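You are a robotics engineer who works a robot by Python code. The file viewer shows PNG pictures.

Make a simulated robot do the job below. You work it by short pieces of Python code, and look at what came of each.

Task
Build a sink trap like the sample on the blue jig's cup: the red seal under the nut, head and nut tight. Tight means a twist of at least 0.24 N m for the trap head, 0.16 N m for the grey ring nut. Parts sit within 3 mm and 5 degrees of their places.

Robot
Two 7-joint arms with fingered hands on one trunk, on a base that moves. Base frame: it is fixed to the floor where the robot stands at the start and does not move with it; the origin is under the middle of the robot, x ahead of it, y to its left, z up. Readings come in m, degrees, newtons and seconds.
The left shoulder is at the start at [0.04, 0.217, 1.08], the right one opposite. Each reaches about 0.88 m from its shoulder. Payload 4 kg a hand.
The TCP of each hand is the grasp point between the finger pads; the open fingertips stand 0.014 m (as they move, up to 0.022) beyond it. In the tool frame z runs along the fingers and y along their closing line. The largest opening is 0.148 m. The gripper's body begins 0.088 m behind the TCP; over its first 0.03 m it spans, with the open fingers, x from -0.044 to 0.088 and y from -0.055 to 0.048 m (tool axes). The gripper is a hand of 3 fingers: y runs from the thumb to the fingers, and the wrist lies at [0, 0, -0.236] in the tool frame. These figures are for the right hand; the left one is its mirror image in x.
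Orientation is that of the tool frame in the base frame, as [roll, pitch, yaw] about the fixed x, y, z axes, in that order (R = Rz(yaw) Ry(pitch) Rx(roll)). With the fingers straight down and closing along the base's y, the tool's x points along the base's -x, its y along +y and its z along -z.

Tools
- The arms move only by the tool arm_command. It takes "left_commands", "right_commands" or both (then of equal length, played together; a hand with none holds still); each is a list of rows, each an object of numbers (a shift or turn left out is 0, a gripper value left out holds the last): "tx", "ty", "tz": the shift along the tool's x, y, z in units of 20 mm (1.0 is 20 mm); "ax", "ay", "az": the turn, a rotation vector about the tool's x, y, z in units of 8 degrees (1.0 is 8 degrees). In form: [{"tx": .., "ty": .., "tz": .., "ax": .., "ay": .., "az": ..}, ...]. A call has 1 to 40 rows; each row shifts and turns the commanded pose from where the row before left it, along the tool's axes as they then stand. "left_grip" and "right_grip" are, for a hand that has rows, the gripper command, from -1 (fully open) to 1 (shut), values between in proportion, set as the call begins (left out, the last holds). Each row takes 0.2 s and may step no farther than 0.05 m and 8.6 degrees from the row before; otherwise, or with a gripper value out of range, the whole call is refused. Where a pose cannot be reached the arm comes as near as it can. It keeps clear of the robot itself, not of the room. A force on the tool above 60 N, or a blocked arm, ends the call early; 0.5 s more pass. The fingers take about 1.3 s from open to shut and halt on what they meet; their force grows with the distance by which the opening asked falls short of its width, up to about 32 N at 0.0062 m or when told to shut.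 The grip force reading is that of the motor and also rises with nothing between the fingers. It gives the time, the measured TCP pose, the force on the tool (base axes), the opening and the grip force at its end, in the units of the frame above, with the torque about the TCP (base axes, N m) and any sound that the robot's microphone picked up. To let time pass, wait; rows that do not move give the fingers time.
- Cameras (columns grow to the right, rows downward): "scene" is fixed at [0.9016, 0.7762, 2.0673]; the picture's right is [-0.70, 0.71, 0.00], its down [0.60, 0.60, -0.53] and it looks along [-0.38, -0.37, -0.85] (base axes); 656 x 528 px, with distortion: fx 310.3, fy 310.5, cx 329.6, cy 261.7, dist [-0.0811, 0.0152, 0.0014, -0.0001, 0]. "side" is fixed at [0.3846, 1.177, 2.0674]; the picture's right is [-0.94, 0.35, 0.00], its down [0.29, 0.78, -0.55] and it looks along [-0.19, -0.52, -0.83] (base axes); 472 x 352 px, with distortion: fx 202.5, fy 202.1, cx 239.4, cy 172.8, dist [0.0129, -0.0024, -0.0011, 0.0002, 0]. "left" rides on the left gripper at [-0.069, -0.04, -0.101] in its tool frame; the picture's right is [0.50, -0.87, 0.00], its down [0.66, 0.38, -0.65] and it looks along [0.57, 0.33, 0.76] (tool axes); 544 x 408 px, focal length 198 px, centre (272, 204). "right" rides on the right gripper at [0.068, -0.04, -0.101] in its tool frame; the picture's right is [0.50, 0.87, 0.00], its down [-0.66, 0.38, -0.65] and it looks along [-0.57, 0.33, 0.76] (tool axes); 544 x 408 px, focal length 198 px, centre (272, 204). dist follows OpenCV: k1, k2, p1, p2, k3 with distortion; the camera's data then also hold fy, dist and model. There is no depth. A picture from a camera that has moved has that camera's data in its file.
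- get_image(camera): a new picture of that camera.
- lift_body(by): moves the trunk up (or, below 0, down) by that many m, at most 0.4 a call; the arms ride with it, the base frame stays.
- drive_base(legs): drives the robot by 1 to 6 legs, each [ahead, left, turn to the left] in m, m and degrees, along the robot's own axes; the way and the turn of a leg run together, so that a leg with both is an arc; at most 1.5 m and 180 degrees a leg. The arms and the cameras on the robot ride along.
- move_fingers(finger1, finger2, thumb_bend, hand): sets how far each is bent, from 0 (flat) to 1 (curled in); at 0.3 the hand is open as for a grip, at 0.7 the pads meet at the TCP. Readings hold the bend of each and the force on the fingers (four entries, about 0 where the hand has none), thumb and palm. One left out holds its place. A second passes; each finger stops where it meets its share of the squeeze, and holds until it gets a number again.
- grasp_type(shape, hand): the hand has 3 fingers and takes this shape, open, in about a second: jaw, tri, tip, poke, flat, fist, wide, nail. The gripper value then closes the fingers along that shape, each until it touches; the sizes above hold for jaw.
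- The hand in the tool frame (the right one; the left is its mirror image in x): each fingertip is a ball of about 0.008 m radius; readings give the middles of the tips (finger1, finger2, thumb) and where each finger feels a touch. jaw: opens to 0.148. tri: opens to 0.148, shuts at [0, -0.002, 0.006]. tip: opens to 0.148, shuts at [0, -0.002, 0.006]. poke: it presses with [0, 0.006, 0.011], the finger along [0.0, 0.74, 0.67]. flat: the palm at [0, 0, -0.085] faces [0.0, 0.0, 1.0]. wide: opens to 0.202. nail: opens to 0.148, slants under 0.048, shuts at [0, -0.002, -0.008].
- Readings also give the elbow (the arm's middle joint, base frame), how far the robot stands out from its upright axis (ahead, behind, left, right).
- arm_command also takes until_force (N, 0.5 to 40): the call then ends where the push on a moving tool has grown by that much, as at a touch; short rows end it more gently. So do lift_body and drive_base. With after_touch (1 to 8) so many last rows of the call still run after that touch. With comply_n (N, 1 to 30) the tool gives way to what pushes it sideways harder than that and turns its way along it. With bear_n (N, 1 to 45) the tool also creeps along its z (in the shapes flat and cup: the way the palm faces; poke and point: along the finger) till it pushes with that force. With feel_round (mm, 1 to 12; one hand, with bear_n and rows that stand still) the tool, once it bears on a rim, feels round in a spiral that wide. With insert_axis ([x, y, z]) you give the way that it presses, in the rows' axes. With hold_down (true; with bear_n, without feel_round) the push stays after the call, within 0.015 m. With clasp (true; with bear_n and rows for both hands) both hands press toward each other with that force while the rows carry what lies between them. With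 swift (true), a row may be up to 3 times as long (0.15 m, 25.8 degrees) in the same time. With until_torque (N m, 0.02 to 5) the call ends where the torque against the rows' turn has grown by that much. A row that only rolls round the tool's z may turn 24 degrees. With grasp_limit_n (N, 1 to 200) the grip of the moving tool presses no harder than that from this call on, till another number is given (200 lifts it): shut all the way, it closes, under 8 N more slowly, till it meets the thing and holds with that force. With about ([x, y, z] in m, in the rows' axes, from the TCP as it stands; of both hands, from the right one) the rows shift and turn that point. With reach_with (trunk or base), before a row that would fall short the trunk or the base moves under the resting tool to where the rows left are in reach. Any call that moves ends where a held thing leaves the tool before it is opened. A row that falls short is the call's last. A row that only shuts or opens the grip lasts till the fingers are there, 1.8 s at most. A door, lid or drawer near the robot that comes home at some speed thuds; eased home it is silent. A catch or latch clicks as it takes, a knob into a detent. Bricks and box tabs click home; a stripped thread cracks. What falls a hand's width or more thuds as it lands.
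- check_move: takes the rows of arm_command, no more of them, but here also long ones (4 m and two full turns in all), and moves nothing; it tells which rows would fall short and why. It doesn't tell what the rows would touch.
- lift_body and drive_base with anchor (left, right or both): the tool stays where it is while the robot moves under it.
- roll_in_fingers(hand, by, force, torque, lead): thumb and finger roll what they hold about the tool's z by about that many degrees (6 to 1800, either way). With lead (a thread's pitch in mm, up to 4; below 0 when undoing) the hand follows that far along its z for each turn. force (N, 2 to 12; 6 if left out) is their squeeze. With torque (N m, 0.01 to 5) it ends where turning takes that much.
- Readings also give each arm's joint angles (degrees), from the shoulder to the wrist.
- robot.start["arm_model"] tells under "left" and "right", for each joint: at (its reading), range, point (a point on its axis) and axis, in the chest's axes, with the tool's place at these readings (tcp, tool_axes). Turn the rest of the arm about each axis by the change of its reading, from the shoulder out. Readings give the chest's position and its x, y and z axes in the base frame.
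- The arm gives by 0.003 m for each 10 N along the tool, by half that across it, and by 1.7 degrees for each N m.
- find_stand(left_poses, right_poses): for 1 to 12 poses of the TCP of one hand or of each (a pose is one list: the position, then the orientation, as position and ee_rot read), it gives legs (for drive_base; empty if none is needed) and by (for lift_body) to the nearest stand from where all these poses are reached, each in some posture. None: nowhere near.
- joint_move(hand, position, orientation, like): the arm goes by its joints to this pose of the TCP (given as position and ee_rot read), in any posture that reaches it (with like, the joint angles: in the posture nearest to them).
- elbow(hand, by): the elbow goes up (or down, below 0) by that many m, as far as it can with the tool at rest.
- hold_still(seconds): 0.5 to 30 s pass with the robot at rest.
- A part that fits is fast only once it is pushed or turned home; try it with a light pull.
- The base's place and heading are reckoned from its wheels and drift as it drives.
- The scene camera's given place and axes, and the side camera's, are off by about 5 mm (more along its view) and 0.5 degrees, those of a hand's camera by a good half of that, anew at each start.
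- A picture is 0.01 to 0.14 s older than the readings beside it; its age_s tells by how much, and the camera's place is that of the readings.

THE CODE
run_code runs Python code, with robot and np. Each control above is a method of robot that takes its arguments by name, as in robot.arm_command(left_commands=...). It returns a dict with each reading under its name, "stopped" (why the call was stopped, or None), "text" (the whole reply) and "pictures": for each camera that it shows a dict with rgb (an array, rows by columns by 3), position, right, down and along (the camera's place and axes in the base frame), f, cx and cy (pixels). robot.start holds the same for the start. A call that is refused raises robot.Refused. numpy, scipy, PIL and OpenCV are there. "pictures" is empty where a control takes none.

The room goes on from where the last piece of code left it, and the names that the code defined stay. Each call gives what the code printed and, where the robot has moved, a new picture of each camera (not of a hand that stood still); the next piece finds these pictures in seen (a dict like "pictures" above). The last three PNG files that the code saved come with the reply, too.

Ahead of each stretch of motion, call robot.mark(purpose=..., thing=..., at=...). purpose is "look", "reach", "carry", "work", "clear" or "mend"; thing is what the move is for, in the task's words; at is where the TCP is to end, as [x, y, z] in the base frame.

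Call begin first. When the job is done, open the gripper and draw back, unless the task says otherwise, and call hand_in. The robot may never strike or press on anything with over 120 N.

Request:
begin()

```text
The code runs in /workdir/runs/start0.
time: 0.0
left_position: [0.4267, 0.1487, 1.152]
left_ee_rot: [180.0, -0.1, -179.9]
left_force: [-0.4, 0.2, 0.2]
left_ft_torque: [-0.04, -0.02, -0.01]
left_grip_width: 0.1479
left_gripper_force: 0.0
left_shape: jaw
left_bend: [0.3, 0.3, 0.3]
left_finger forces: [0.0, 0.1, 0.1, 0.1, 0.0, 0.1]
left_fingertips: [[-0.0708, 0.0407, 0.0063], [0.0709, 0.0414, 0.0059], [0.0002, -0.0823, 0.0065]]
left_joint angles: [131.8, 30.6, -94.4, 91.4, -102.5, 133.5, -74.8]
left_elbow: [0.2872, 0.3766, 1.2987]
right_position: [0.3507, -0.1545, 1.1857]
right_ee_rot: [180.0, -0.1, 179.9]
right_force: [-0.4, -0.6, 0.7]
right_ft_torque: [-0.02, -0.03, -0.02]
right_grip_width: 0.1478
right_gripper_force: 0.0
right_shape: jaw
right_bend: [0.3, 0.3, 0.3]
right_finger forces: [0.0, 0.1, 0.1, 0.0, 0.1, 0.1]
right_fingertips: [[0.0708, 0.041, 0.0059], [-0.0706, 0.0413, 0.0057], [0.0006, -0.0817, 0.0063]]
right_joint angles: [132.4, 33.6, -81.0, 100.0, -105.8, 146.8, 109.2]
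right_elbow: [0.275, -0.3922, 1.3007]
trunk travel left (down, up): [-0.25, 0.256]
robot x, y, heading: [-0.0016, 0.0001, 0.1]
stands out: [0.522, 0.276, 0.445, 0.463]
chest position: [0.0041, 0.0004, 1.0786]
chest axes: [[1.0, 0.0, -0.004], [0.0, 1.0, 0.0001], [0.004, -0.0001, 1.0]]
at 0 s; pictures: scene, right, left, side
```

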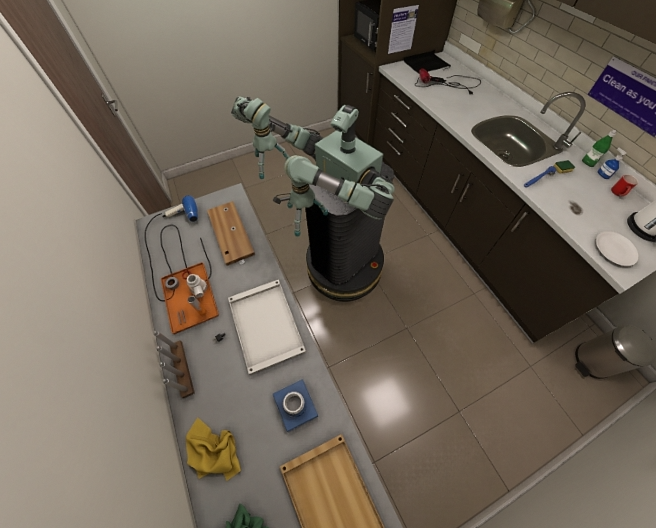

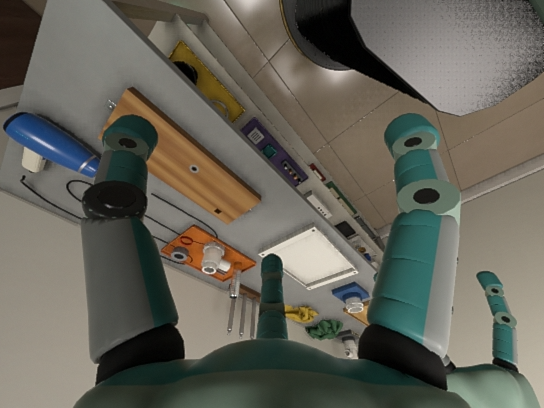

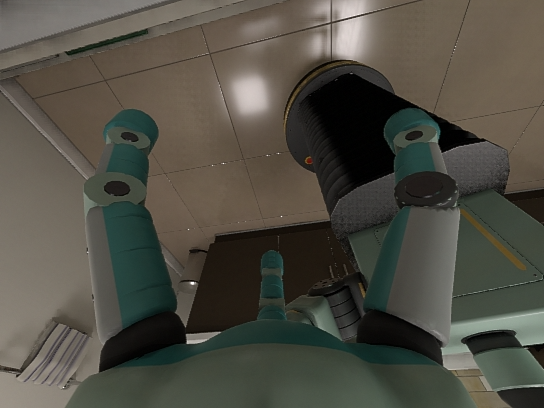

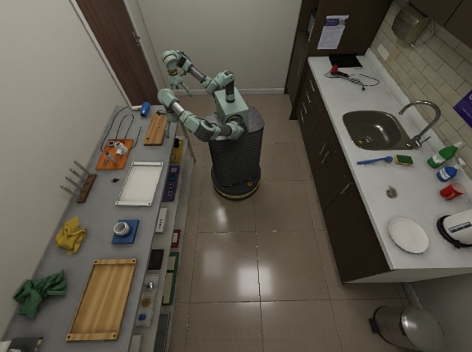

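```python
import numpy as np, cv2
from PIL import Image
S=robot.start
print(S.keys())
for k,p in S['pictures'].items():
    print(k,{a:(b if a!='rgb' else b.shape) for a,b in p.items()})
def crop(p,x0,y0,x1,y1,s,name):
    im=p['rgb'][y0:y1,x0:x1]
    im=cv2.resize(im,None,fx=s,fy=s,interpolation=cv2.INTER_CUBIC)
    Image.fromarray(im).save(name)
P=S['pictures']
crop(P['scene'],140,190,280,350,7,'a.png')
crop(P['scene'],240,350,350,460,8,'b.png')
crop(P['right'],140,190,400,380,4,'c.png')
print(S['arm_model'])
```

```text
dict_keys(['stopped', 'text', 'time', 'left_position', 'left_ee_rot', 'left_force', 'left_ft_torque', 'left_grip_width', 'left_gripper_force', 'left_shape', 'left_bend', 'left_finger forces', 'left_fingertips', 'left_joint angles', 'left_elbow', 'right_position', 'right_ee_rot', 'right_force', 'right_ft_torque', 'right_grip_width', 'right_gripper_force', 'right_shape', 'right_bend', 'right_finger forces', 'right_fingertips', 'right_joint angles', 'right_elbow', 'trunk travel left (down, up)', 'robot x, y, heading', 'stands out', 'chest position', 'chest axes', 'pictures', 'arm_model'])
scene {'position': array([0.9016, 0.7762, 2.0673]), 'right': array([-0.7032,  0.711 ,  0.    ]), 'down': array([ 0.6024,  0.5958, -0.5311]), 'along': array([-0.3776, -0.3735, -0.8473]), 'f': 310.3, 'cx': 329.6, 'cy': 261.7, 'fy': 310.5, 'dist': array([-0.0811,  0.0152,  0.0014, -0.0001,  0.    ]), 'model': 'radial', 'age_s': 0.093, 'rgb': (528, 656, 3)}
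right {'position': array([ 0.2819, -0.1933,  1.2889]), 'right': array([-0.4985,  0.8669,  0.0032]), 'down': array([0.6569, 0.3754, 0.6539]), 'along': array([ 0.5657,  0.3281, -0.7565]), 'f': 198.4, 'cx': 272.0, 'cy': 204.0, 'age_s': 0.099, 'rgb': (408, 544, 3)}
left {'position': array([0.4956, 0.1093, 1.2543]), 'right': array([-0.5004, -0.8659,  0.    ]), 'down': array([-0.6546,  0.3783,  0.6545]), 'along': array([-0.5667,  0.3275, -0.7561]), 'f': 198.4, 'cx': 272.0, 'cy': 204.0, 'age_s': 0.104, 'rgb': (408, 544, 3)}
side {'position': array([0.3846, 1.177 , 2.0674]), 'right': array([-0.9382,  0.346 ,  0.    ]), 'down': array([ 0.2883,  0.7817, -0.553 ]), 'along': array([-0.1914, -0.5189, -0.8332]), 'f': 202.5, 'cx': 239.4, 'cy': 172.8, 'fy': 202.1, 'dist': array([ 0.0129, -0.0024, -0.0011,  0.0002,  0.    ]), 'model': 'radial', 'age_s': 0.097, 'rgb': (352, 472, 3)}
{'left': {'at': [131.78, 30.59, -94.38, 91.36, -102.5, 133.52, -74.79], 'range': [[-66.0, 170.0], [-23.0, 147.0], [-147.0, 147.0], [2.0, 144.0], [-164.0, 164.0], [-164.0, 164.0], [-172.0, 172.0]], 'point': [[0.0357, 0.1465, 0.001], [0.0357, 0.2166, 0.001], [0.1058, 0.2724, 0.0641], [0.2822, 0.3767, 0.2198], [0.3384, 0.314, 0.2613], [0.4164, 0.1497, 0.3121], [0.4168, 0.1497, 0.2571]], 'axis': [[0.0, -1.0, 0.0001], [-0.6692, 0.0, 0.7431], [-0.6397, -0.5089, -0.576], [0.6384, 0.0657, -0.7669], [-0.4129, 0.8701, -0.2691], [0.2231, 0.8358, 0.5016], [-0.007, 0.0001, 1.0]], 'slides': [False, False, False, False, False, False, False], 'tcp': [0.4181, 0.1497, 0.0764], 'tool_axes': [[-1.0, -0.0007, -0.007], [-0.0007, 1.0, -0.0001], [0.007, -0.0001, -1.0]]}, 'right': {'at': [132.39, 33.6, -81.02, 99.96, -105.78, 146.79, 109.21], 'range': [[-66.0, 170.0], [-23.0, 147.0], [-147.0, 147.0], [2.0, 144.0], [-164.0, 164.0], [-164.0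, 164.0], [-172.0, 172.0]], 'point': [[0.0357, -0.1463, 0.001], [0.0357, -0.2165, 0.001], [0.1029, -0.2771, 0.0628], [0.2685, -0.3939, 0.2216], [0.3047, -0.3254, 0.2746], [0.3399, -0.1543, 0.3463], [0.3402, -0.1542, 0.2913]], 'axis': [[0.0, -1.0, 0.0001], [0.6771, 0.0, -0.7359], [0.6129, -0.5533, 0.564], [-0.7324, -0.1299, 0.6684], [0.1861, 0.906, 0.3801], [-0.2803, 0.8194, -0.5001], [0.0055, 0.002, -1.0]], 'slides': [False, False, False, False, False, False, False], 'tcp': [0.3412, -0.1538, 0.1107], 'tool_axes': [[-1.0, 0.0022, -0.0055], [0.0022, 1.0, 0.002], [0.0055, 0.002, -1.0]]}}
at 0 s; pictures: a.png, b.png, c.png
```

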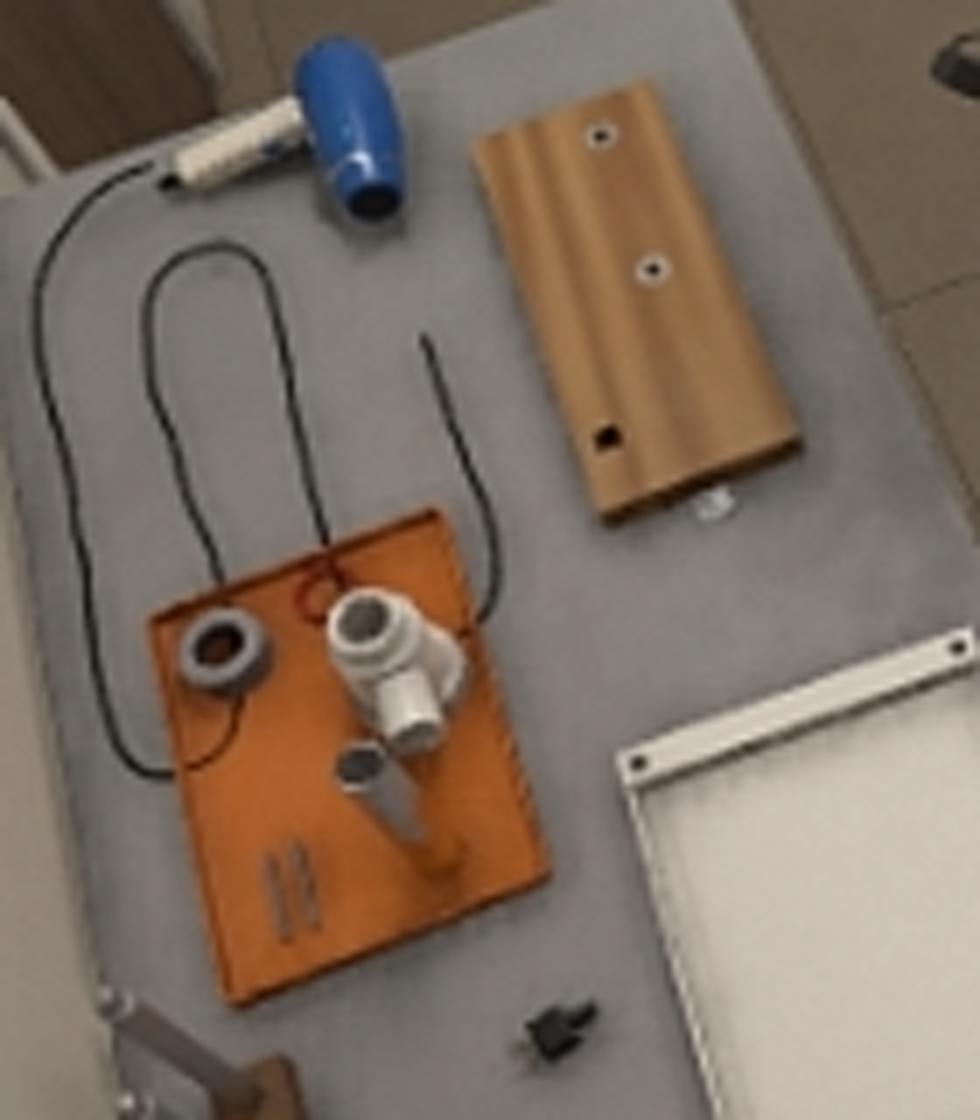

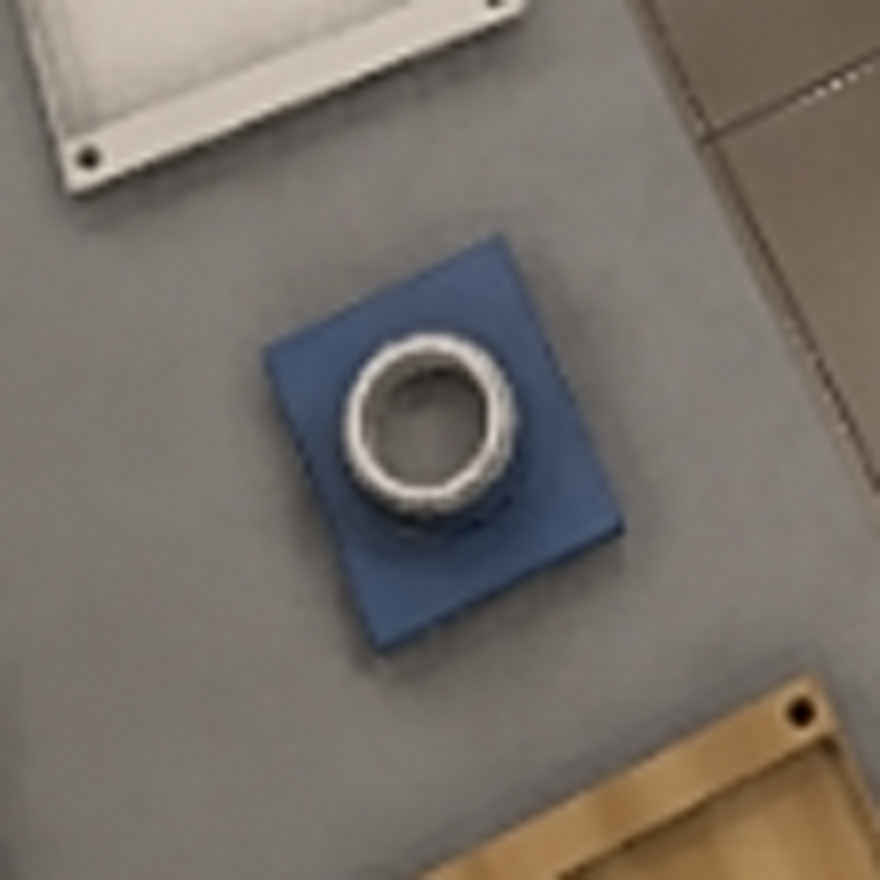

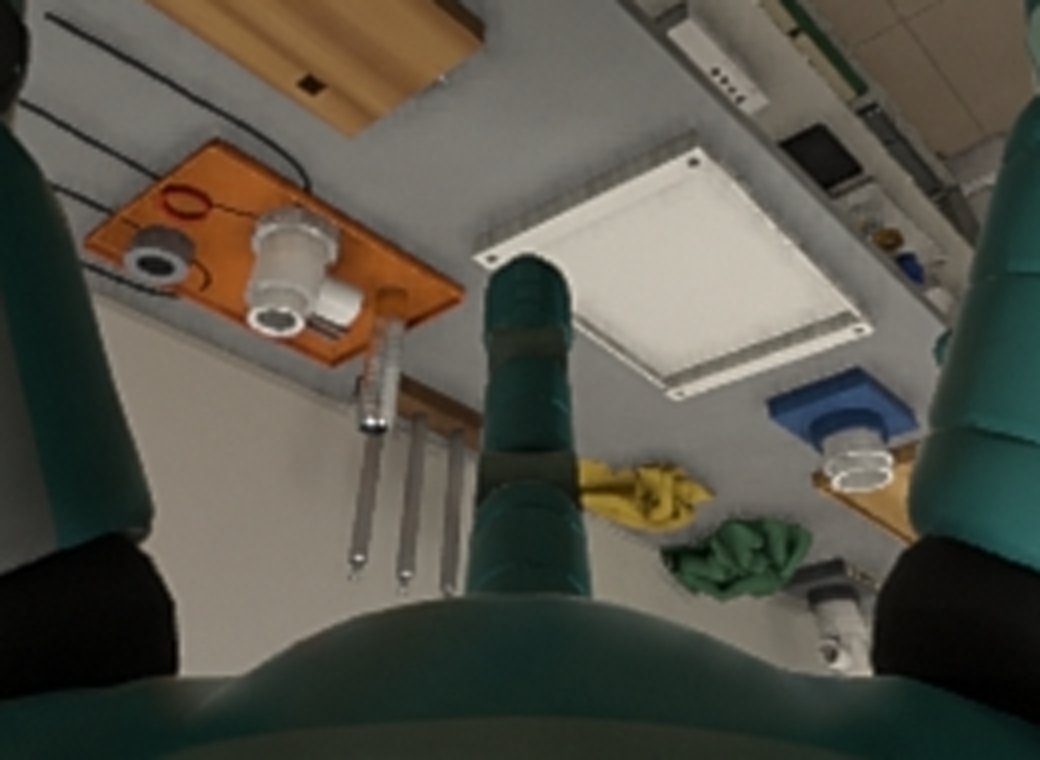

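```python
def avg(cam,n=8):
    ps=[robot.get_image(camera=cam)['pictures'][cam] for i in range(n)]
    p=dict(ps[0]); p['rgb']=np.mean([q['rgb'].astype(float) for q in ps],axis=0).round().astype(np.uint8)
    return p
A={c:avg(c) for c in ['scene','side','right']}
crop(A['side'],0,260,130,352,8,'a.png')
crop(A['right'],320,270,390,370,10,'b.png')
crop(A['side'],55,120,175,260,8,'c.png')
```

```text
at 0 s; pictures: a.png, b.png, c.png
```

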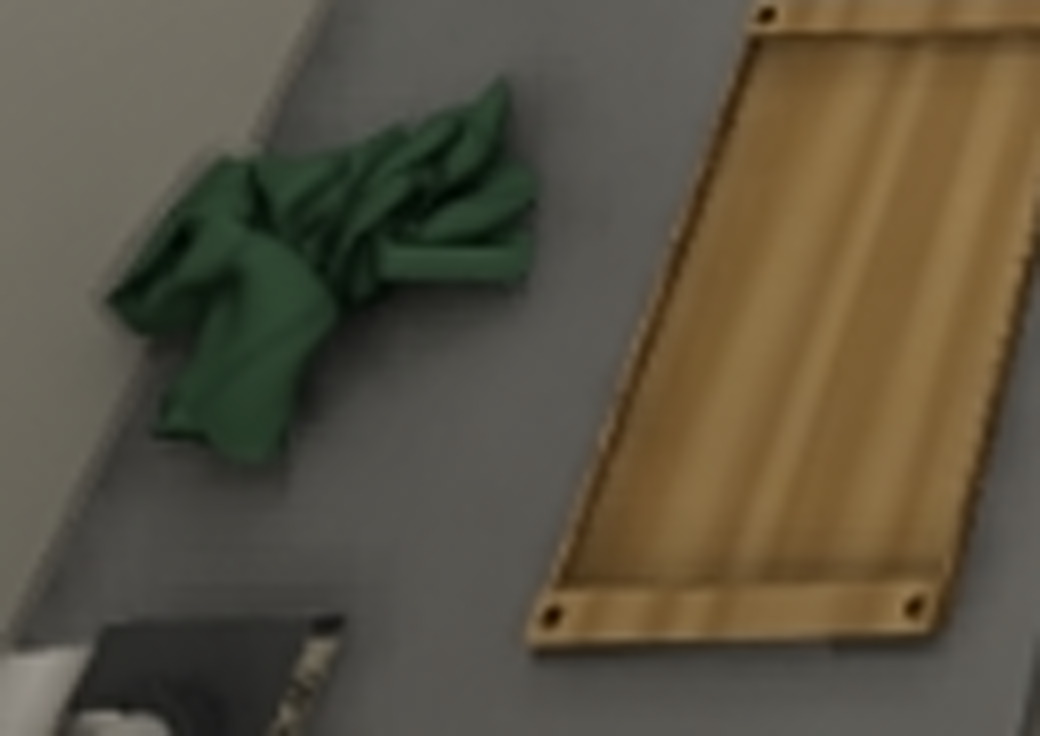

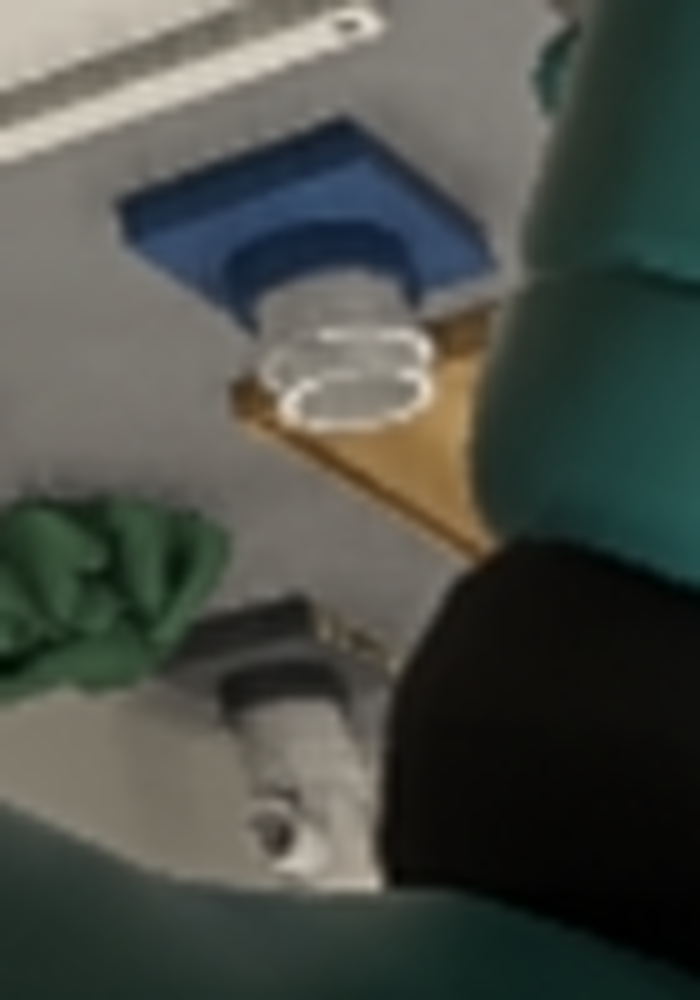

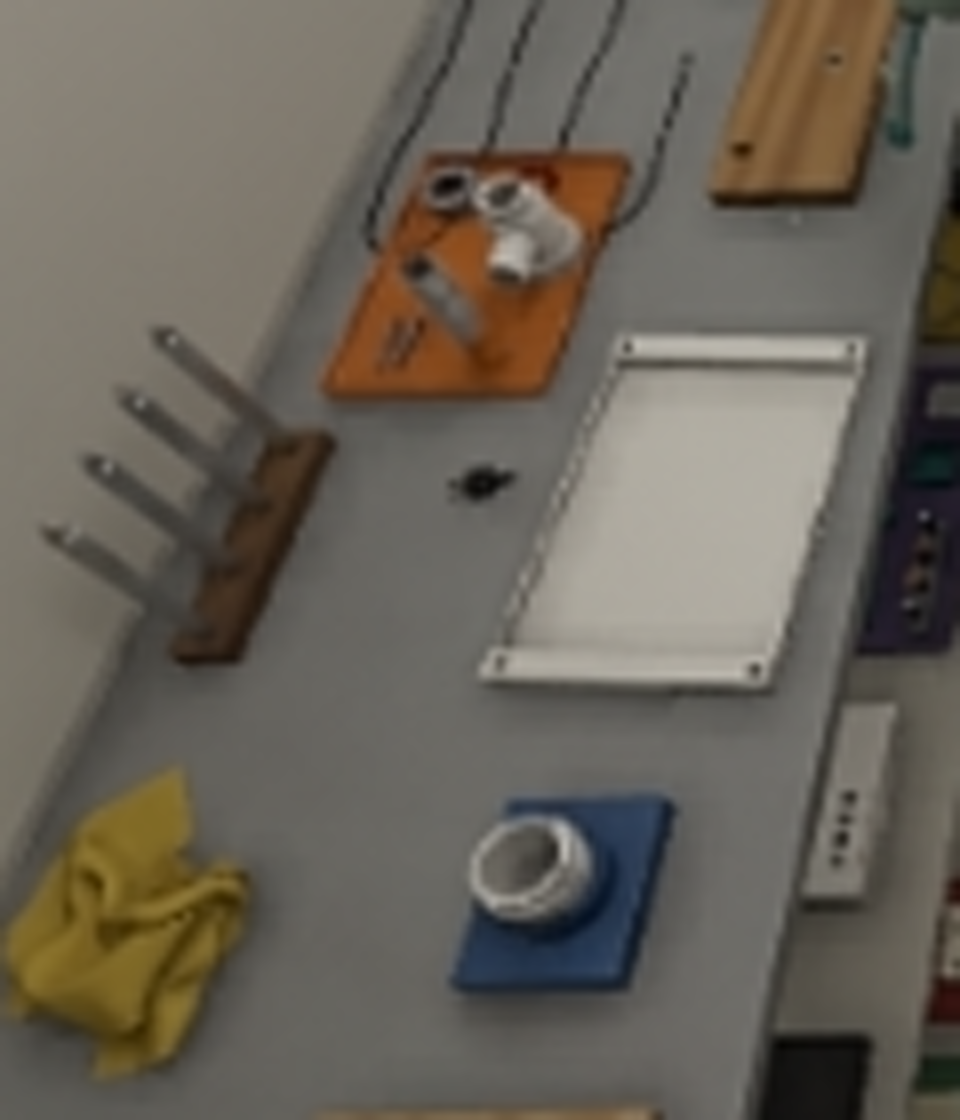

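```python
def Kd(p):
    K=np.array([[p['f'],0,p['cx']],[0,p.get('fy',p['f']),p['cy']],[0,0,1.]])
    return K,np.array(p.get('dist',np.zeros(5)),float)
def Rc(p): return np.array([p['right'],p['down'],p['along']],float).T
def ray(p,u,v):
    K,d=Kd(p)
    x=cv2.undistortPointsIter(np.array([[[u,v]]],float),K,d,None,None,(3,50,1e-9))[0,0]
    r=Rc(p)@np.array([x[0],x[1],1.]); return np.array(p['position'],float),r/np.linalg.norm(r)
def proj(p,X):
    X=np.atleast_2d(np.array(X,float)); K,d=Kd(p)
    Xc=(X-p['position'])@Rc(p)
    return cv2.projectPoints(Xc,np.zeros(3),np.zeros(3),K,d)[0][:,0]
def onz(p,u,v,z):
    o,r=ray(p,u,v); return o+r*(z-o[2])/r[2]
def tri(obs):
    M=np.zeros((3,3));b=np.zeros(3);rs=[]
    for p,u,v in obs:
        o,r=ray(p,u,v);Q=np.eye(3)-np.outer(r,r);M+=Q;b+=Q@o;rs.append((o,Q))
    X=np.linalg.solve(M,b); return X.round(4),[round(float(np.linalg.norm(Q@(X-o))),4) for o,Q in rs]
def cp(x0,y0,s): return lambda u,v:(x0+(u+.5)/s-.5,y0+(v+.5)/s-.5)
sa=cp(140,190,7); sb=cp(240,350,8); rc=cp(140,190,4); sc=cp(55,120,8); rb=cp(320,270,10)
sc_,si,ri=A['scene'],A['side'],A['right']
print('cup top',tri([(sc_,*sb(424,418)),(si,*sc(522,862)),(ri,*rb(355,400))]))
print('head top',tri([(sc_,*sa(366,620)),(si,*sc(503,194)),(ri,*rc(276,318))]))
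print('pipe top',tri([(sc_,*sa(361,767)),(si,*sc(417,266)),(ri,*rc(374,426))]))
print('nut top',tri([(sc_,*sa(220,648)),(si,*sc(448,187)),(ri,*rc(156,264))]))
print('seal',tri([(sc_,*sa(328,594)),(ri,*rc(187,202))]))
print('white hole',tri([(sc_,*sa(638,763)),(si,*sc(627,347)),(ri,*rc(490,259))]))
print('white hole',tri([(sc_,*sa(958,647)),(si,*sc(851,349)),(ri,*rc(694,162))]))
print('tray c',tri([(sc_,*sa(550,875)),(si,*sc(548,392)),(ri,*rc(464,296))]))
print('tray c',tri([(sc_,*sa(440,510)),(si,*sc(630,156)),(ri,*rc(215,142))]))
print('tray c',tri([(sc_,*sa(150,620)),(si,*sc(428,156)),(ri,*rc(86,244))]))
print('tray c',tri([(sc_,*sa(230,1003)),(si,*sc(324,390)),(ri,*rc(333,364))]))
print('jig c',tri([(sc_,*sb(265,352)),(si,*sc(508,800)),(ri,*rb(125,240))]))
print('jig c',tri([(sc_,*sb(497,237)),(si,*sc(668,797)),(ri,*rb(352,155))]))
print('jig c',tri([(sc_,*sb(620,520)),(si,*sc(626,985)),(ri,*rb(493,265))]))
print('sample base',tri([(si,*cp(0,260,8)(340,620)),(ri,*rb(310,625))]))
```

```text
cup top (array([0.89  , 0.5823, 0.9344]), [0.0052, 0.0034, 0.0057])
head top (array([ 0.8729, -0.0774,  0.9427]), [0.008, 0.0062, 0.0073])
pipe top (array([0.926 , 0.033 , 0.9843]), [0.0069, 0.0045, 0.0053])
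nut top (array([ 0.9493, -0.1752,  0.8798]), [0.008, 0.0068, 0.0073])
seal (array([ 0.8726, -0.1745,  0.865 ]), [0.0057, 0.0057])
white hole (array([0.806 , 0.0783, 0.8734]), [0.0087, 0.0057, 0.0082])
white hole (array([0.6156, 0.1556, 0.8747]), [0.0085, 0.0029, 0.0072])
tray c (array([0.8847, 0.0927, 0.8601]), [0.007, 0.0056, 0.01])
tray c (array([ 0.7883, -0.1731,  0.8649]), [0.0067, 0.0048, 0.0068])
tray c (array([ 0.9715, -0.2359,  0.8683]), [0.0071, 0.0063, 0.0053])
tray c (array([1.0672, 0.0275, 0.8639]), [0.0066, 0.0051, 0.0064])
jig c (array([0.9226, 0.4979, 0.8721]), [0.0066, 0.0034, 0.0046])
jig c (array([0.813 , 0.5344, 0.869 ]), [0.0067, 0.0025, 0.0076])
jig c (array([0.8559, 0.6662, 0.8686]), [0.0052, 0.0063, 0.0075])
sample base (array([1.2798, 0.9642, 0.8642]), [0.0057, 0.0057])
at 0 s; pictures: none, as the robot has not moved
```

```python
def ortho(p,z,xr,yr,res):
    xs=np.arange(xr[1],xr[0],-res); ys=np.arange(yr[1],yr[0],-res)
    X,Y=np.meshgrid(xs,ys,indexing='ij')
    pts=np.stack([X.ravel(),Y.ravel(),np.full(X.size,z)],1)
    Xc=(pts-p['position'])@Rc(p)
    K,d=Kd(p)
    x=Xc[:,0]/Xc[:,2];y=Xc[:,1]/Xc[:,2];r2=x*x+y*y
    k=1+d[0]*r2+d[1]*r2*r2
    xd=x*k+2*d[2]*x*y+d[3]*(r2+2*x*x); yd=y*k+d[2]*(r2+2*y*y)+2*d[3]*x*y
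    u=K[0,0]*xd+K[0,2]; v=K[1,1]*yd+K[1,2]
    u[Xc[:,2]<=0.01]=-100
    im=cv2.remap(p['rgb'],u.reshape(X.shape).astype(np.float32),v.reshape(X.shape).astype(np.float32),cv2.INTER_CUBIC)
    return im,xs,ys
def grid(im,xs,ys,step):
    im=im.copy();res=xs[0]-xs[1]
    for x in np.arange(np.ceil(xs[-1]/step)*step,xs[0],step):
        r=int(round((xs[0]-x)/res)); cv2.line(im,(0,r),(im.shape[1],r),(0,255,255),1); cv2.putText(im,'%.2f'%x,(2,r-2),0,0.4,(255,255,0),1)
    for y in np.arange(np.ceil(ys[-1]/step)*step,ys[0],step):
        c=int(round((ys[0]-y)/res)); cv2.line(im,(c,0),(c,im.shape[0]),(0,255,255),1); cv2.putText(im,'%.2f'%y,(c+2,12),0,0.4,(255,255,0),1)
    return im
for n,c in (('a.png','scene'),('b.png','side')):
    im,xs,ys=ortho(A[c],0.855,(0.1,1.6),(-0.8,1.4),0.002)
    Image.fromarray(grid(im,xs,ys,0.2)).save(n)
Image.fromarray(cv2.resize(A['side']['rgb'],None,fx=2.5,fy=2.5,interpolation=cv2.INTER_CUBIC)).save('c.png')
```

```text
at 0 s; pictures: a.png, b.png, c.png
```

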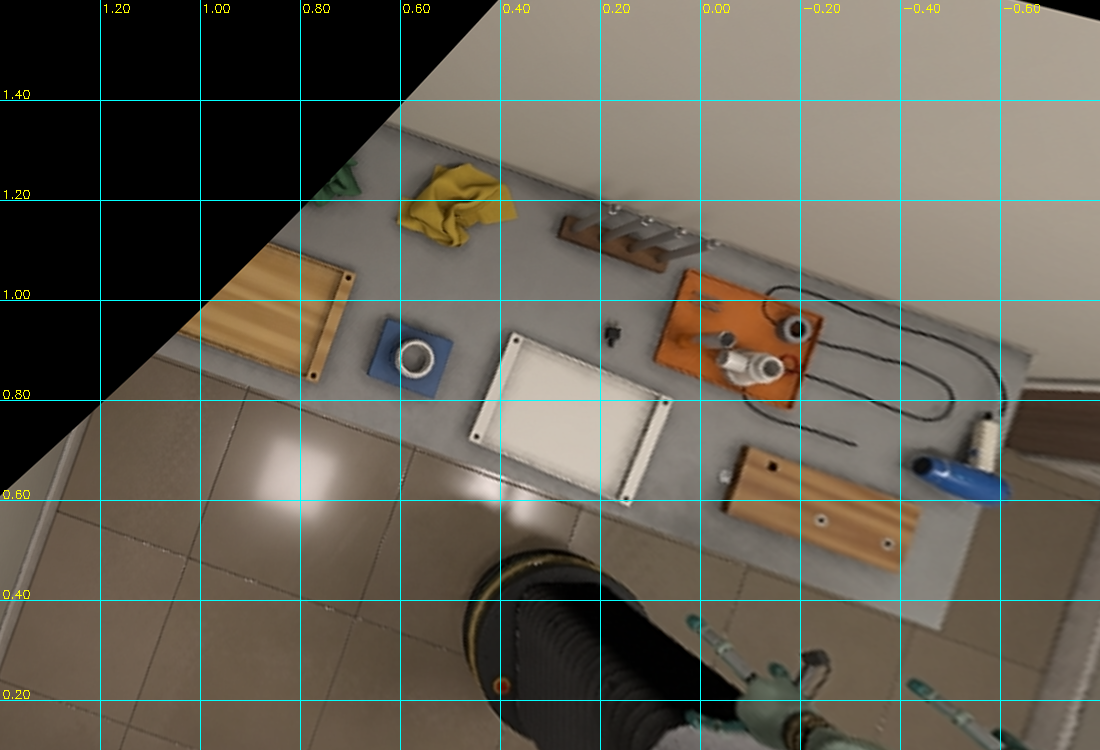

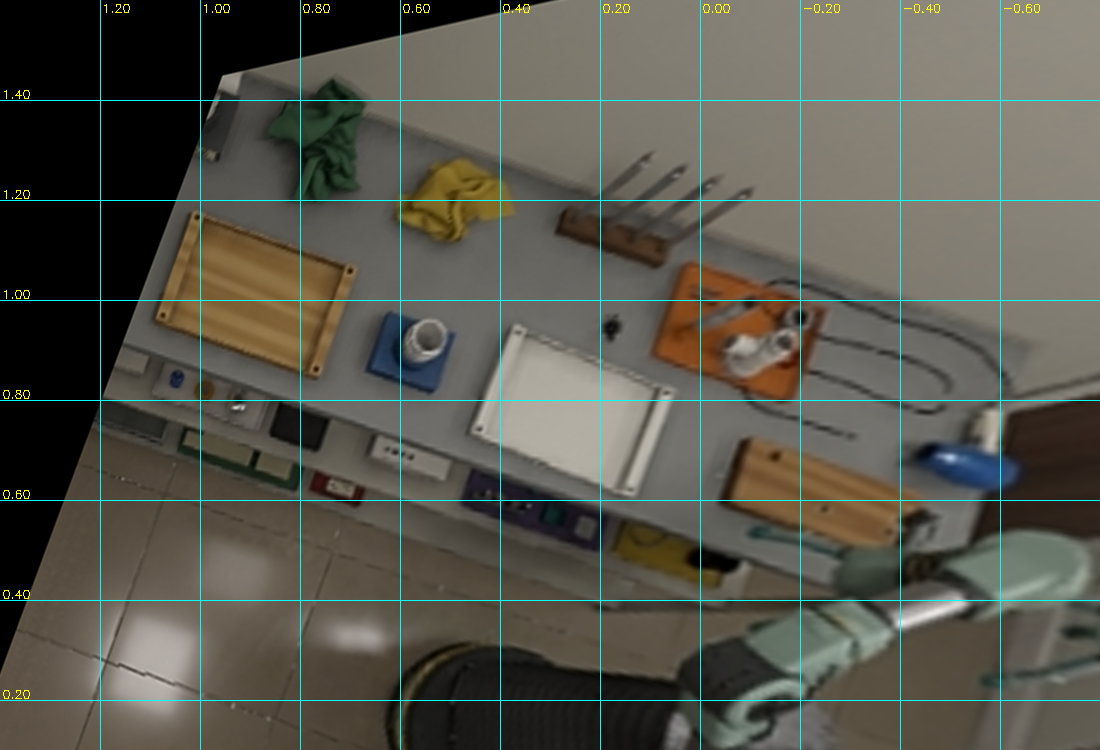

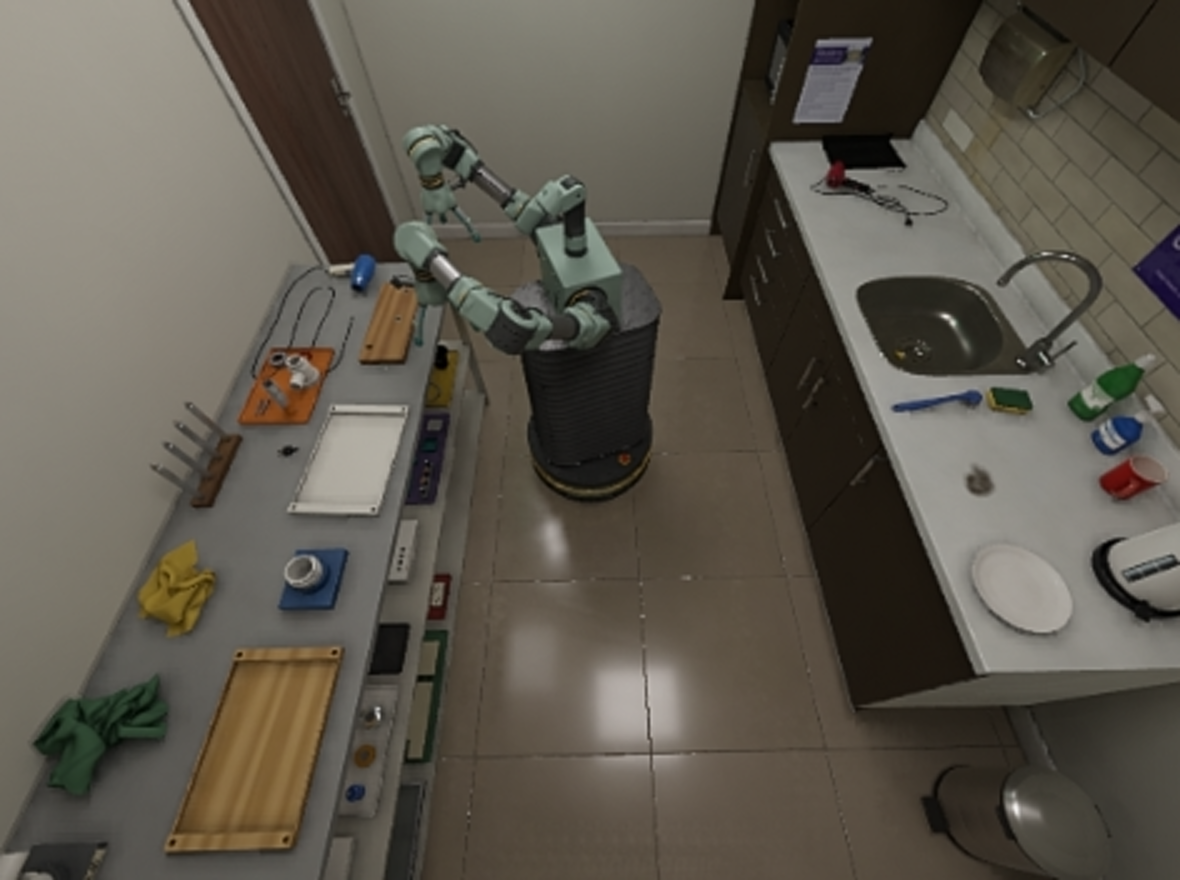

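```python
from scipy.spatial.transform import Rotation as Rot
from scipy.optimize import least_squares
AM=S['arm_model']
def fk(hand,q,full=False):
    m=AM[hand];R=np.eye(3);t=np.zeros(3);pts=[]
    for i in range(7):
        a=np.array(m['axis'][i]);a=a/np.linalg.norm(a);p=np.array(m['point'][i])
        pts.append(R@p+t)
        Ri=Rot.from_rotvec(a*np.radians(q[i]-m['at'][i])).as_matrix()
        t=R@(p-Ri@p)+t;R=R@Ri
    T=R@np.array(m['tcp'])+t;Rt=R@np.array(m['tool_axes']).T
    return (T,Rt,pts) if full else (T,Rt)
th=np.radians(-19.3);U=np.array([np.cos(th),np.sin(th)]);V=np.array([-np.sin(th),np.cos(th)])
uv=lambda X:(round(float(np.array(X)[:2]@U),3),round(float(np.array(X)[:2]@V),3))
s25=cp(0,0,2.5)
print('leg foot',uv(onz(si,*s25(487,404),0)))
for px in [(436,270),(400,510),(378,640),(323,878)]: print('edge side',uv(onz(si,*s25(*px),0.855)))
for px in [(243,184),(300,308),(374,463),(404,527)]: print('edge scene',uv(onz(sc_,*px,0.855)))
crop(A['scene'],280,130,420,310,6,'a.png')
crop(A['side'],160,80,290,220,7,'b.png')
im=cv2.resize(A['scene']['rgb'],None,fx=2,fy=2,interpolation=cv2.INTER_CUBIC)
for z in (0.1,0.855):
    c=np.array([[0.276*np.cos(a),0.276*np.sin(a),z] for a in np.linspace(0,2*np.pi,60)])
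    cv2.polylines(im,[np.round(proj(sc_,c)*2+.5).astype(np.int32)],True,(255,0,0),1)
Image.fromarray(im[200:700,400:900]).resize((1000,1000)).save('c.png')
```

```text
leg foot (0.52, -0.319)
edge side (0.543, -0.288)
edge side (0.484, 0.667)
edge side (0.468, 0.987)
edge side (0.475, 1.391)
edge scene (0.47, -0.32)
edge scene (0.475, 0.5)
edge scene (0.476, 1.129)
edge scene (0.48, 1.326)
at 0 s; pictures: a.png, b.png, c.png
```

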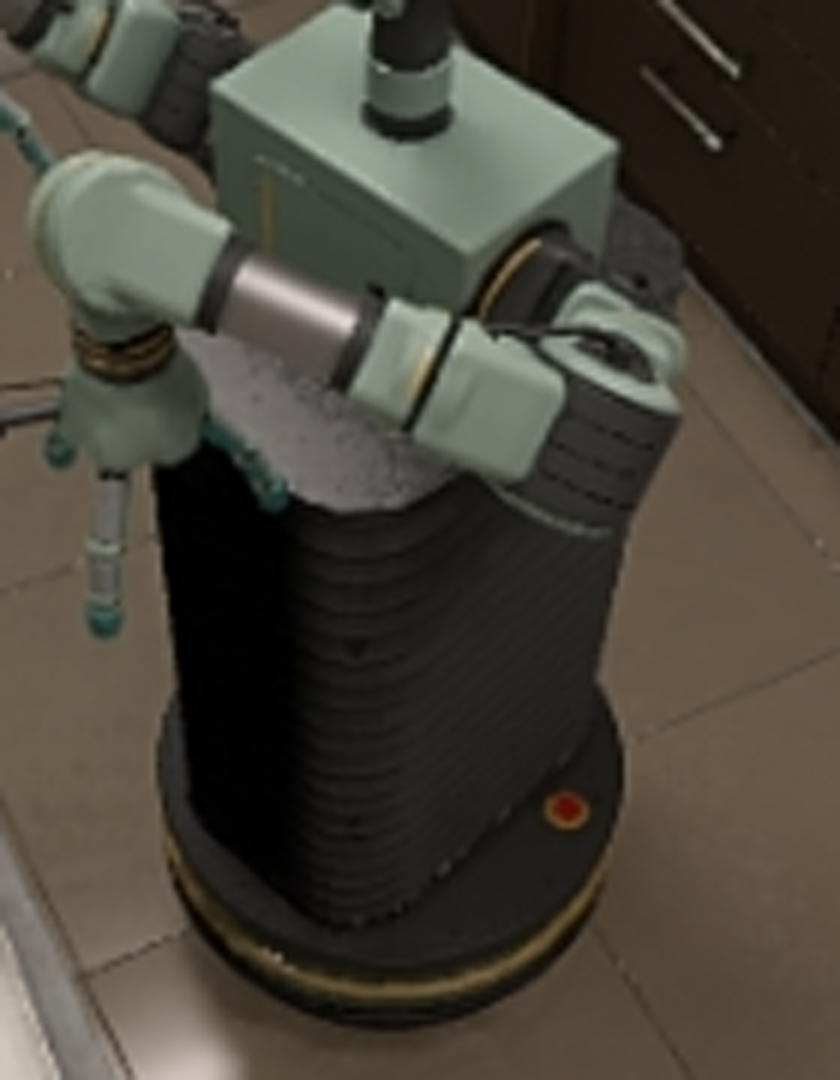

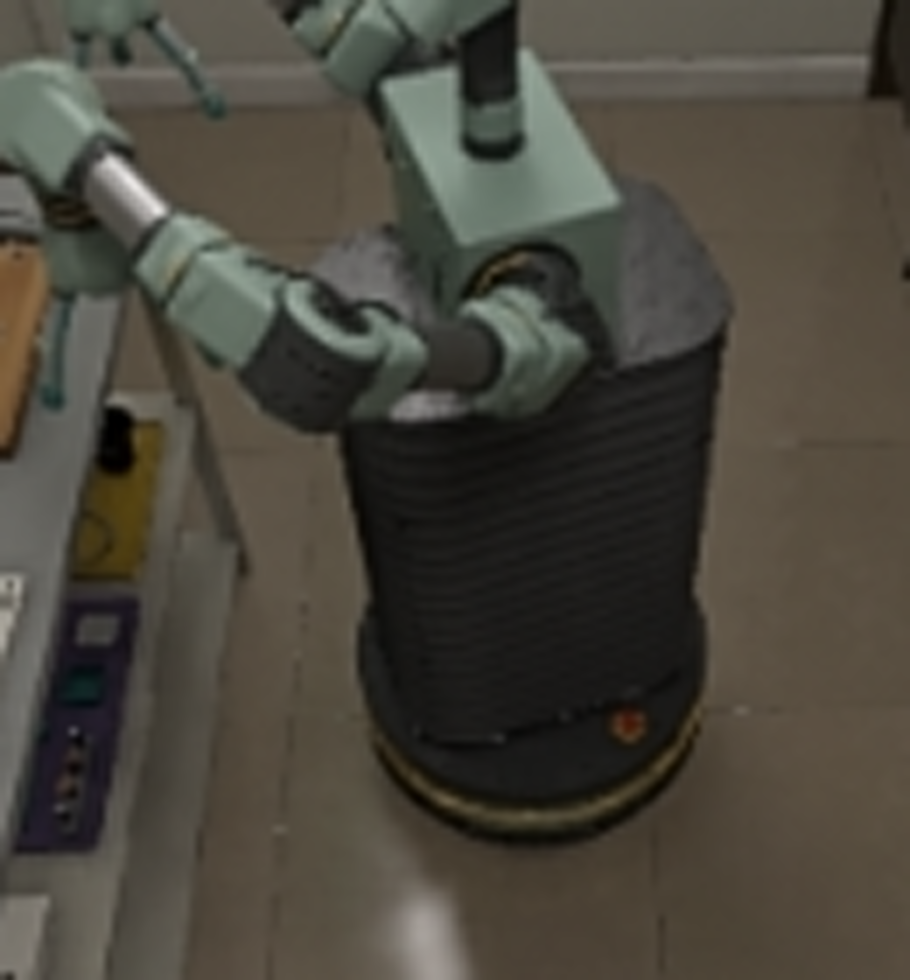

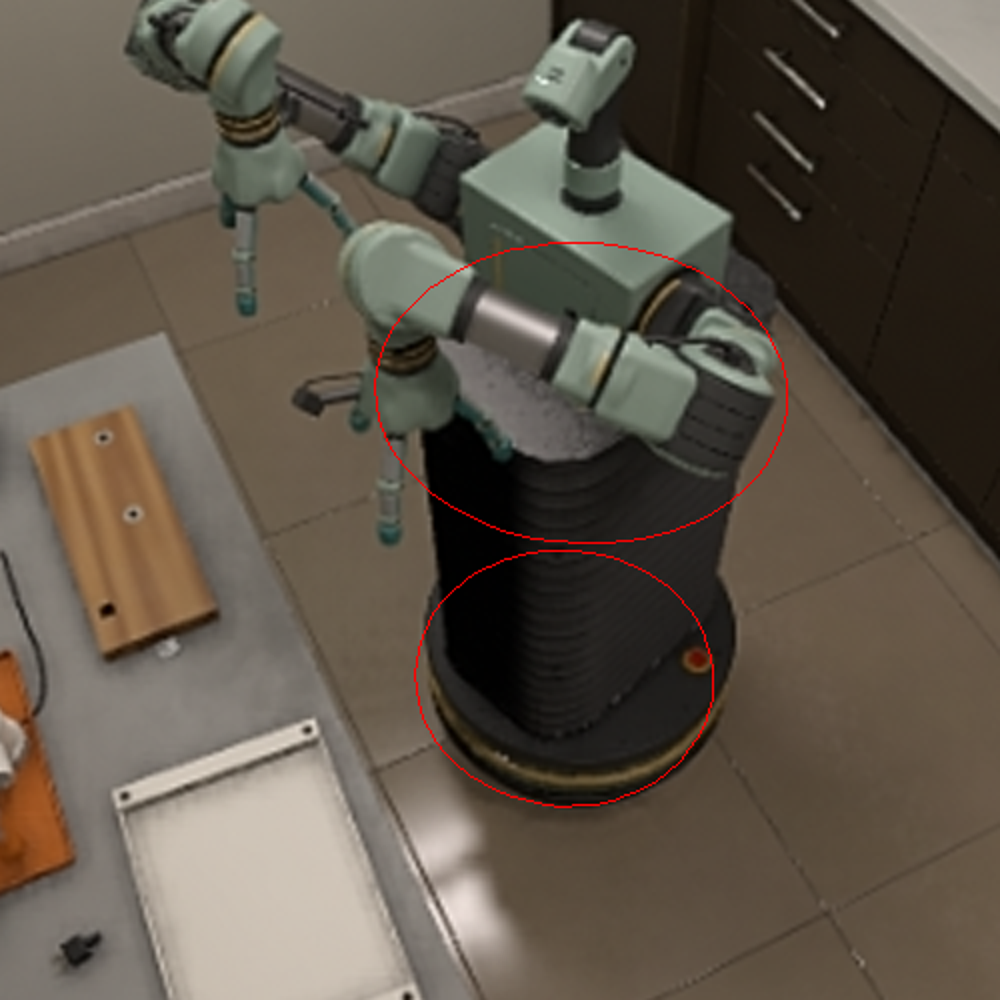

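```python
def Rdown(camyaw):
    # right tool pointing down, the hand camera looking along this yaw (deg)
    return Rot.from_euler('xyz',[180,0,180+camyaw-30],degrees=True).as_matrix()
def ik(hand,T,R,q0,w=0.002):
    rg=np.array(AM[hand]['range']);q0=np.clip(q0,rg[:,0]+3.1,rg[:,1]-3.1)
    def f(q):
        t,r=fk(hand,q)
        return np.r_[(t-T)*100,Rot.from_matrix(r@R.T).as_rotvec()*30,(q-q0)*w]
    s=least_squares(f,q0,bounds=(rg[:,0]+3,rg[:,1]-3))
    return s.x,np.linalg.norm(s.fun[:3])*10,np.degrees(np.linalg.norm(s.fun[3:6])/30)
def tochest(X,st):
    x,y,h,zc=st;Rb=Rot.from_euler('z',h,degrees=True).as_matrix()
    return Rb.T@(np.array(X)-[x,y,zc])-[0.005,0,0],Rb
T0=dict(headup=[0.873,-0.077,1.06],head=[0.873,-0.077,0.925],pipe=[0.926,0.033,0.96],seal=[0.873,-0.175,0.865],nut=[0.949,-0.175,0.87],nutup=[0.949,-0.175,1.0],mid=[0.85,0.25,1.12],cupup=[0.89,0.582,1.13],cup=[0.89,0.582,0.99])
for (u,v,t,zc) in [(0.17,0.42,45,1.15),(0.17,0.40,55,1.15),(0.17,0.38,60,1.15),(0.17,0.38,60,1.08)]:
    xy=u*U+v*V;st=(xy[0],xy[1],t-19.3,zc);print(np.round(st,3))
    q=np.array(S['right_joint angles'])
    for k,X in T0.items():
        Tc,Rb=tochest(X,st)
        q,e,ea=ik('right',Tc,Rb.T@Rdown(10),q)
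        _,_,pts=fk('right',q,True)
        print('  ',k,q.round(0),round(e,1),round(ea,1),'elbow z',round(pts[3][2]+zc,3),'dist',np.linalg.norm(pts[5]-pts[1]).round(3))
print(robot.find_stand(right_poses=[list(X)+[180,0,160] for X in T0.values()])['text'])
```

```text
[ 0.299  0.34  25.7    1.15 ]
   headup [ 130.   86. -106.   83. -155.  153.   68.] 0.0 0.0 elbow z 1.179 dist 0.524
   head [ 123.   92. -120.   89. -129.  114.   96.] 0.0 0.0 elbow z 1.146 dist 0.504
   pipe [ 116.   75. -116.   86. -119.  110.  109.] 0.0 0.0 elbow z 1.192 dist 0.515
   seal [ 112.   94. -120.   71. -119.   99.   84.] 0.0 0.0 elbow z 1.138 dist 0.56
   nut [  98.   76. -117.   43. -103.   94.   72.] 0.0 0.0 elbow z 1.153 dist 0.621
   nutup [ 124.   74. -126.   40. -121.  117.   61.] 0.0 0.0 elbow z 1.207 dist 0.625
   mid [ 125.   53. -104.   97. -113.  128.  135.] 0.0 0.0 elbow z 1.287 dist 0.475
   cupup [ 111.  -11. -106.   11. -115.  134.  109.] 8.1 1.1 elbow z 1.271 dist 0.646
   cup [  99.    0.  -96.   39. -118.  114.  137.] 0.0 0.0 elbow z 1.205 dist 0.627
[ 0.293  0.321 35.7    1.15 ]
   headup [  78.  101.  -54.   88. -154.  154.   68.] 0.0 0.0 elbow z 1.177 dist 0.509
   head [  94.  105.  -91.   94. -129.  114.   96.] 0.0 0.0 elbow z 1.145 dist 0.488
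   pipe [  97.   90.  -89.   92. -132.  122.  105.] 0.0 0.0 elbow z 1.155 dist 0.495
   seal [  99.  108. -104.   76. -123.  101.   83.] 0.0 0.0 elbow z 1.13 dist 0.546
   nut [  97.   92. -108.   52. -113.   98.   75.] 0.0 0.0 elbow z 1.144 dist 0.606
   nutup [ 114.   90.  -91.   49. -157.  136.   51.] 0.0 0.0 elbow z 1.162 dist 0.61
   mid [ 109.   64.  -77.  102. -145.  161.  118.] 0.0 0.0 elbow z 1.221 dist 0.455
   cupup [ 107.    5.  -79.   28. -150.  144.  113.] 0.1 0.0 elbow z 1.267 dist 0.639
   cup [  89.   13.  -69.   52. -154.  134.  132.] 0.0 0.0 elbow z 1.157 dist 0.606
[ 0.286  0.302 40.7    1.15 ]
   headup [  78.  107.  -55.   90. -147.  148.   74.] 0.0 0.0 elbow z 1.186 dist 0.502
   head [  98.  111.  -93.   96. -132.  118.   96.] 0.0 0.0 elbow z 1.134 dist 0.48
   pipe [ 100.   95.  -91.   94. -133.  124.  106.] 0.0 0.0 elbow z 1.15 dist 0.488
   seal [ 103.  114. -104.   79. -128.  106.   82.] 0.0 0.0 elbow z 1.116 dist 0.539
   nut [ 105.   99. -110.   55. -120.  102.   75.] 0.0 0.0 elbow z 1.133 dist 0.599
   nutup [  96.   97.  -73.   53. -157.  138.   52.] 0.0 0.0 elbow z 1.158 dist 0.603
   mid [ 113.   68.  -81.  104. -144.  161.  120.] 0.0 0.0 elbow z 1.22 dist 0.45
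   cupup [ 108.    9.  -81.   29. -148.  144.  115.] 0.0 0.0 elbow z 1.267 dist 0.638
   cup [  89.   18.  -70.   52. -152.  133.  134.] 0.0 0.0 elbow z 1.159 dist 0.605
[ 0.286  0.302 40.7    1.08 ]
   headup [  47.  112.  -29.   83. -135.  146.   73.] 0.0 0.0 elbow z 1.186 dist 0.526
   head [  71.  112.  -66.   94. -122.  118.   95.] 0.0 0.0 elbow z 1.128 dist 0.487
   pipe [  73.   93.  -53.   90. -146.  144.   92.] 0.0 0.0 elbow z 1.097 dist 0.499
   seal [  92.  114.  -87.   79. -130.  116.   77.] 0.0 0.0 elbow z 1.079 dist 0.537
   nut [  90.   99.  -84.   56. -132.  117.   68.] 0.0 0.0 elbow z 1.084 dist 0.598
   nutup [  20.  106.  -21.   46. -123.  126.   58.] 0.1 0.0 elbow z 1.178 dist 0.617
   mid [-13. 133.  24.  94. -85. 112. 133.] 0.0 0.0 elbow z 1.326 dist 0.486
   cupup [ -63.  144.   89.   74. -115.  120.  151.] 86.4 12.8 elbow z 1.224 dist 0.551
   cup [-63. 144.  69.  82. -97.  94. 164.] 68.8 10.2 elbow z 1.214 dist 0.529
legs: [[0.3, 0.225, 0.0], [0.0, 0.0, 60.0]]
by: 0.1
at 0 s; pictures: scene, side
```

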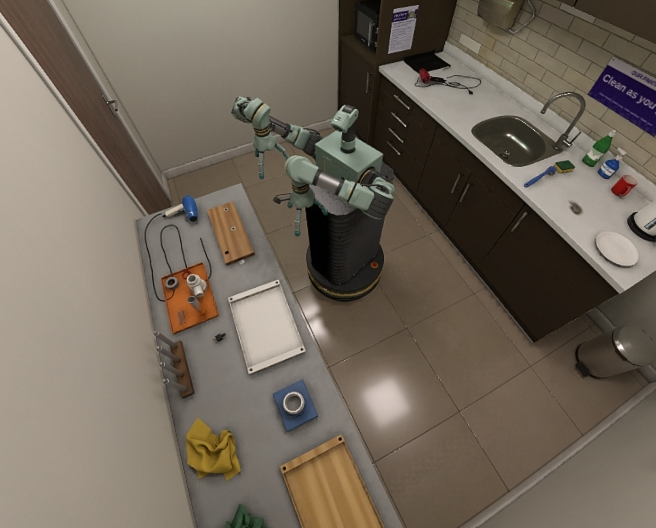

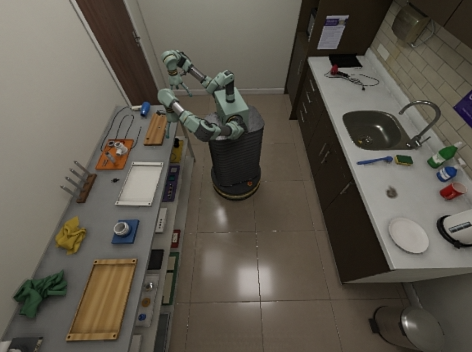

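```python
xy=0.168*U+0.42*V; h=np.radians(38.7)
d=xy-np.array(S['robot x, y, heading'][:2])
Vm=np.array([[np.sin(h)/h,-(1-np.cos(h))/h],[(1-np.cos(h))/h,np.sin(h)/h]])
leg=np.linalg.solve(Vm,d);print(xy,leg)
robot.mark(purpose='reach',thing='trap head',at=[0.873,-0.077,0.93])
r=robot.drive_base(legs=[[float(leg[0]),float(leg[1]),38.6]])
print(r['text'])
B={c:avg(c) for c in ['right']}
Image.fromarray(cv2.resize(B['right']['rgb'],None,fx=2.4,fy=2.4,interpolation=cv2.INTER_CUBIC)).save('a.png')
```

```text
[0.2973746  0.34086998] [0.4026059  0.22674475]
time: 3.5
left_position: [0.536, 0.7372, 1.1497]
left_ee_rot: [-179.9, -0.2, -139.9]
left_force: [-0.1, 0.1, -0.2]
left_ft_torque: [-0.03, -0.01, 0.0]
left_grip_width: 0.1479
left_gripper_force: 0.1
left_shape: jaw
left_bend: [0.3, 0.3, 0.3]
left_finger forces: [0.1, 0.0, 0.1, 0.0, 0.0, 0.0]
left_fingertips: [[-0.0708, 0.0407, 0.0063], [0.0709, 0.0414, 0.0059], [0.0002, -0.0823, 0.0065]]
left_joint angles: [131.7, 30.5, -94.4, 91.3, -102.5, 133.5, -74.8]
left_elbow: [0.2825, 0.8201, 1.2968]
right_position: [0.6724, 0.4555, 1.186]
right_ee_rot: [179.9, -0.3, -140.2]
right_force: [-0.2, 0.0, -0.2]
right_ft_torque: [0.04, 0.0, -0.05]
right_grip_width: 0.1478
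right_gripper_force: 0.0
right_shape: jaw
right_bend: [0.3, 0.3, 0.3]
right_finger forces: [0.0, 0.0, 0.0, 0.1, 0.1, 0.1]
right_fingertips: [[0.0708, 0.041, 0.0059], [-0.0706, 0.0413, 0.0057], [0.0006, -0.0817, 0.0063]]
right_joint angles: [132.4, 33.6, -81.1, 99.9, -105.8, 146.8, 109.1]
right_elbow: [0.7691, 0.2215, 1.3021]
trunk travel left (down, up): [-0.25, 0.256]
robot x, y, heading: [0.3064, 0.3493, 40.3]
stands out: [0.523, 0.276, 0.445, 0.462]
chest position: [0.3078, 0.35, 1.0806]
chest axes: [[0.7655, 0.6434, -0.0046], [-0.6434, 0.7655, -0.0003], [0.0034, 0.0032, 1.0]]
at 3 s; pictures: scene, right, left, side, a.png
```

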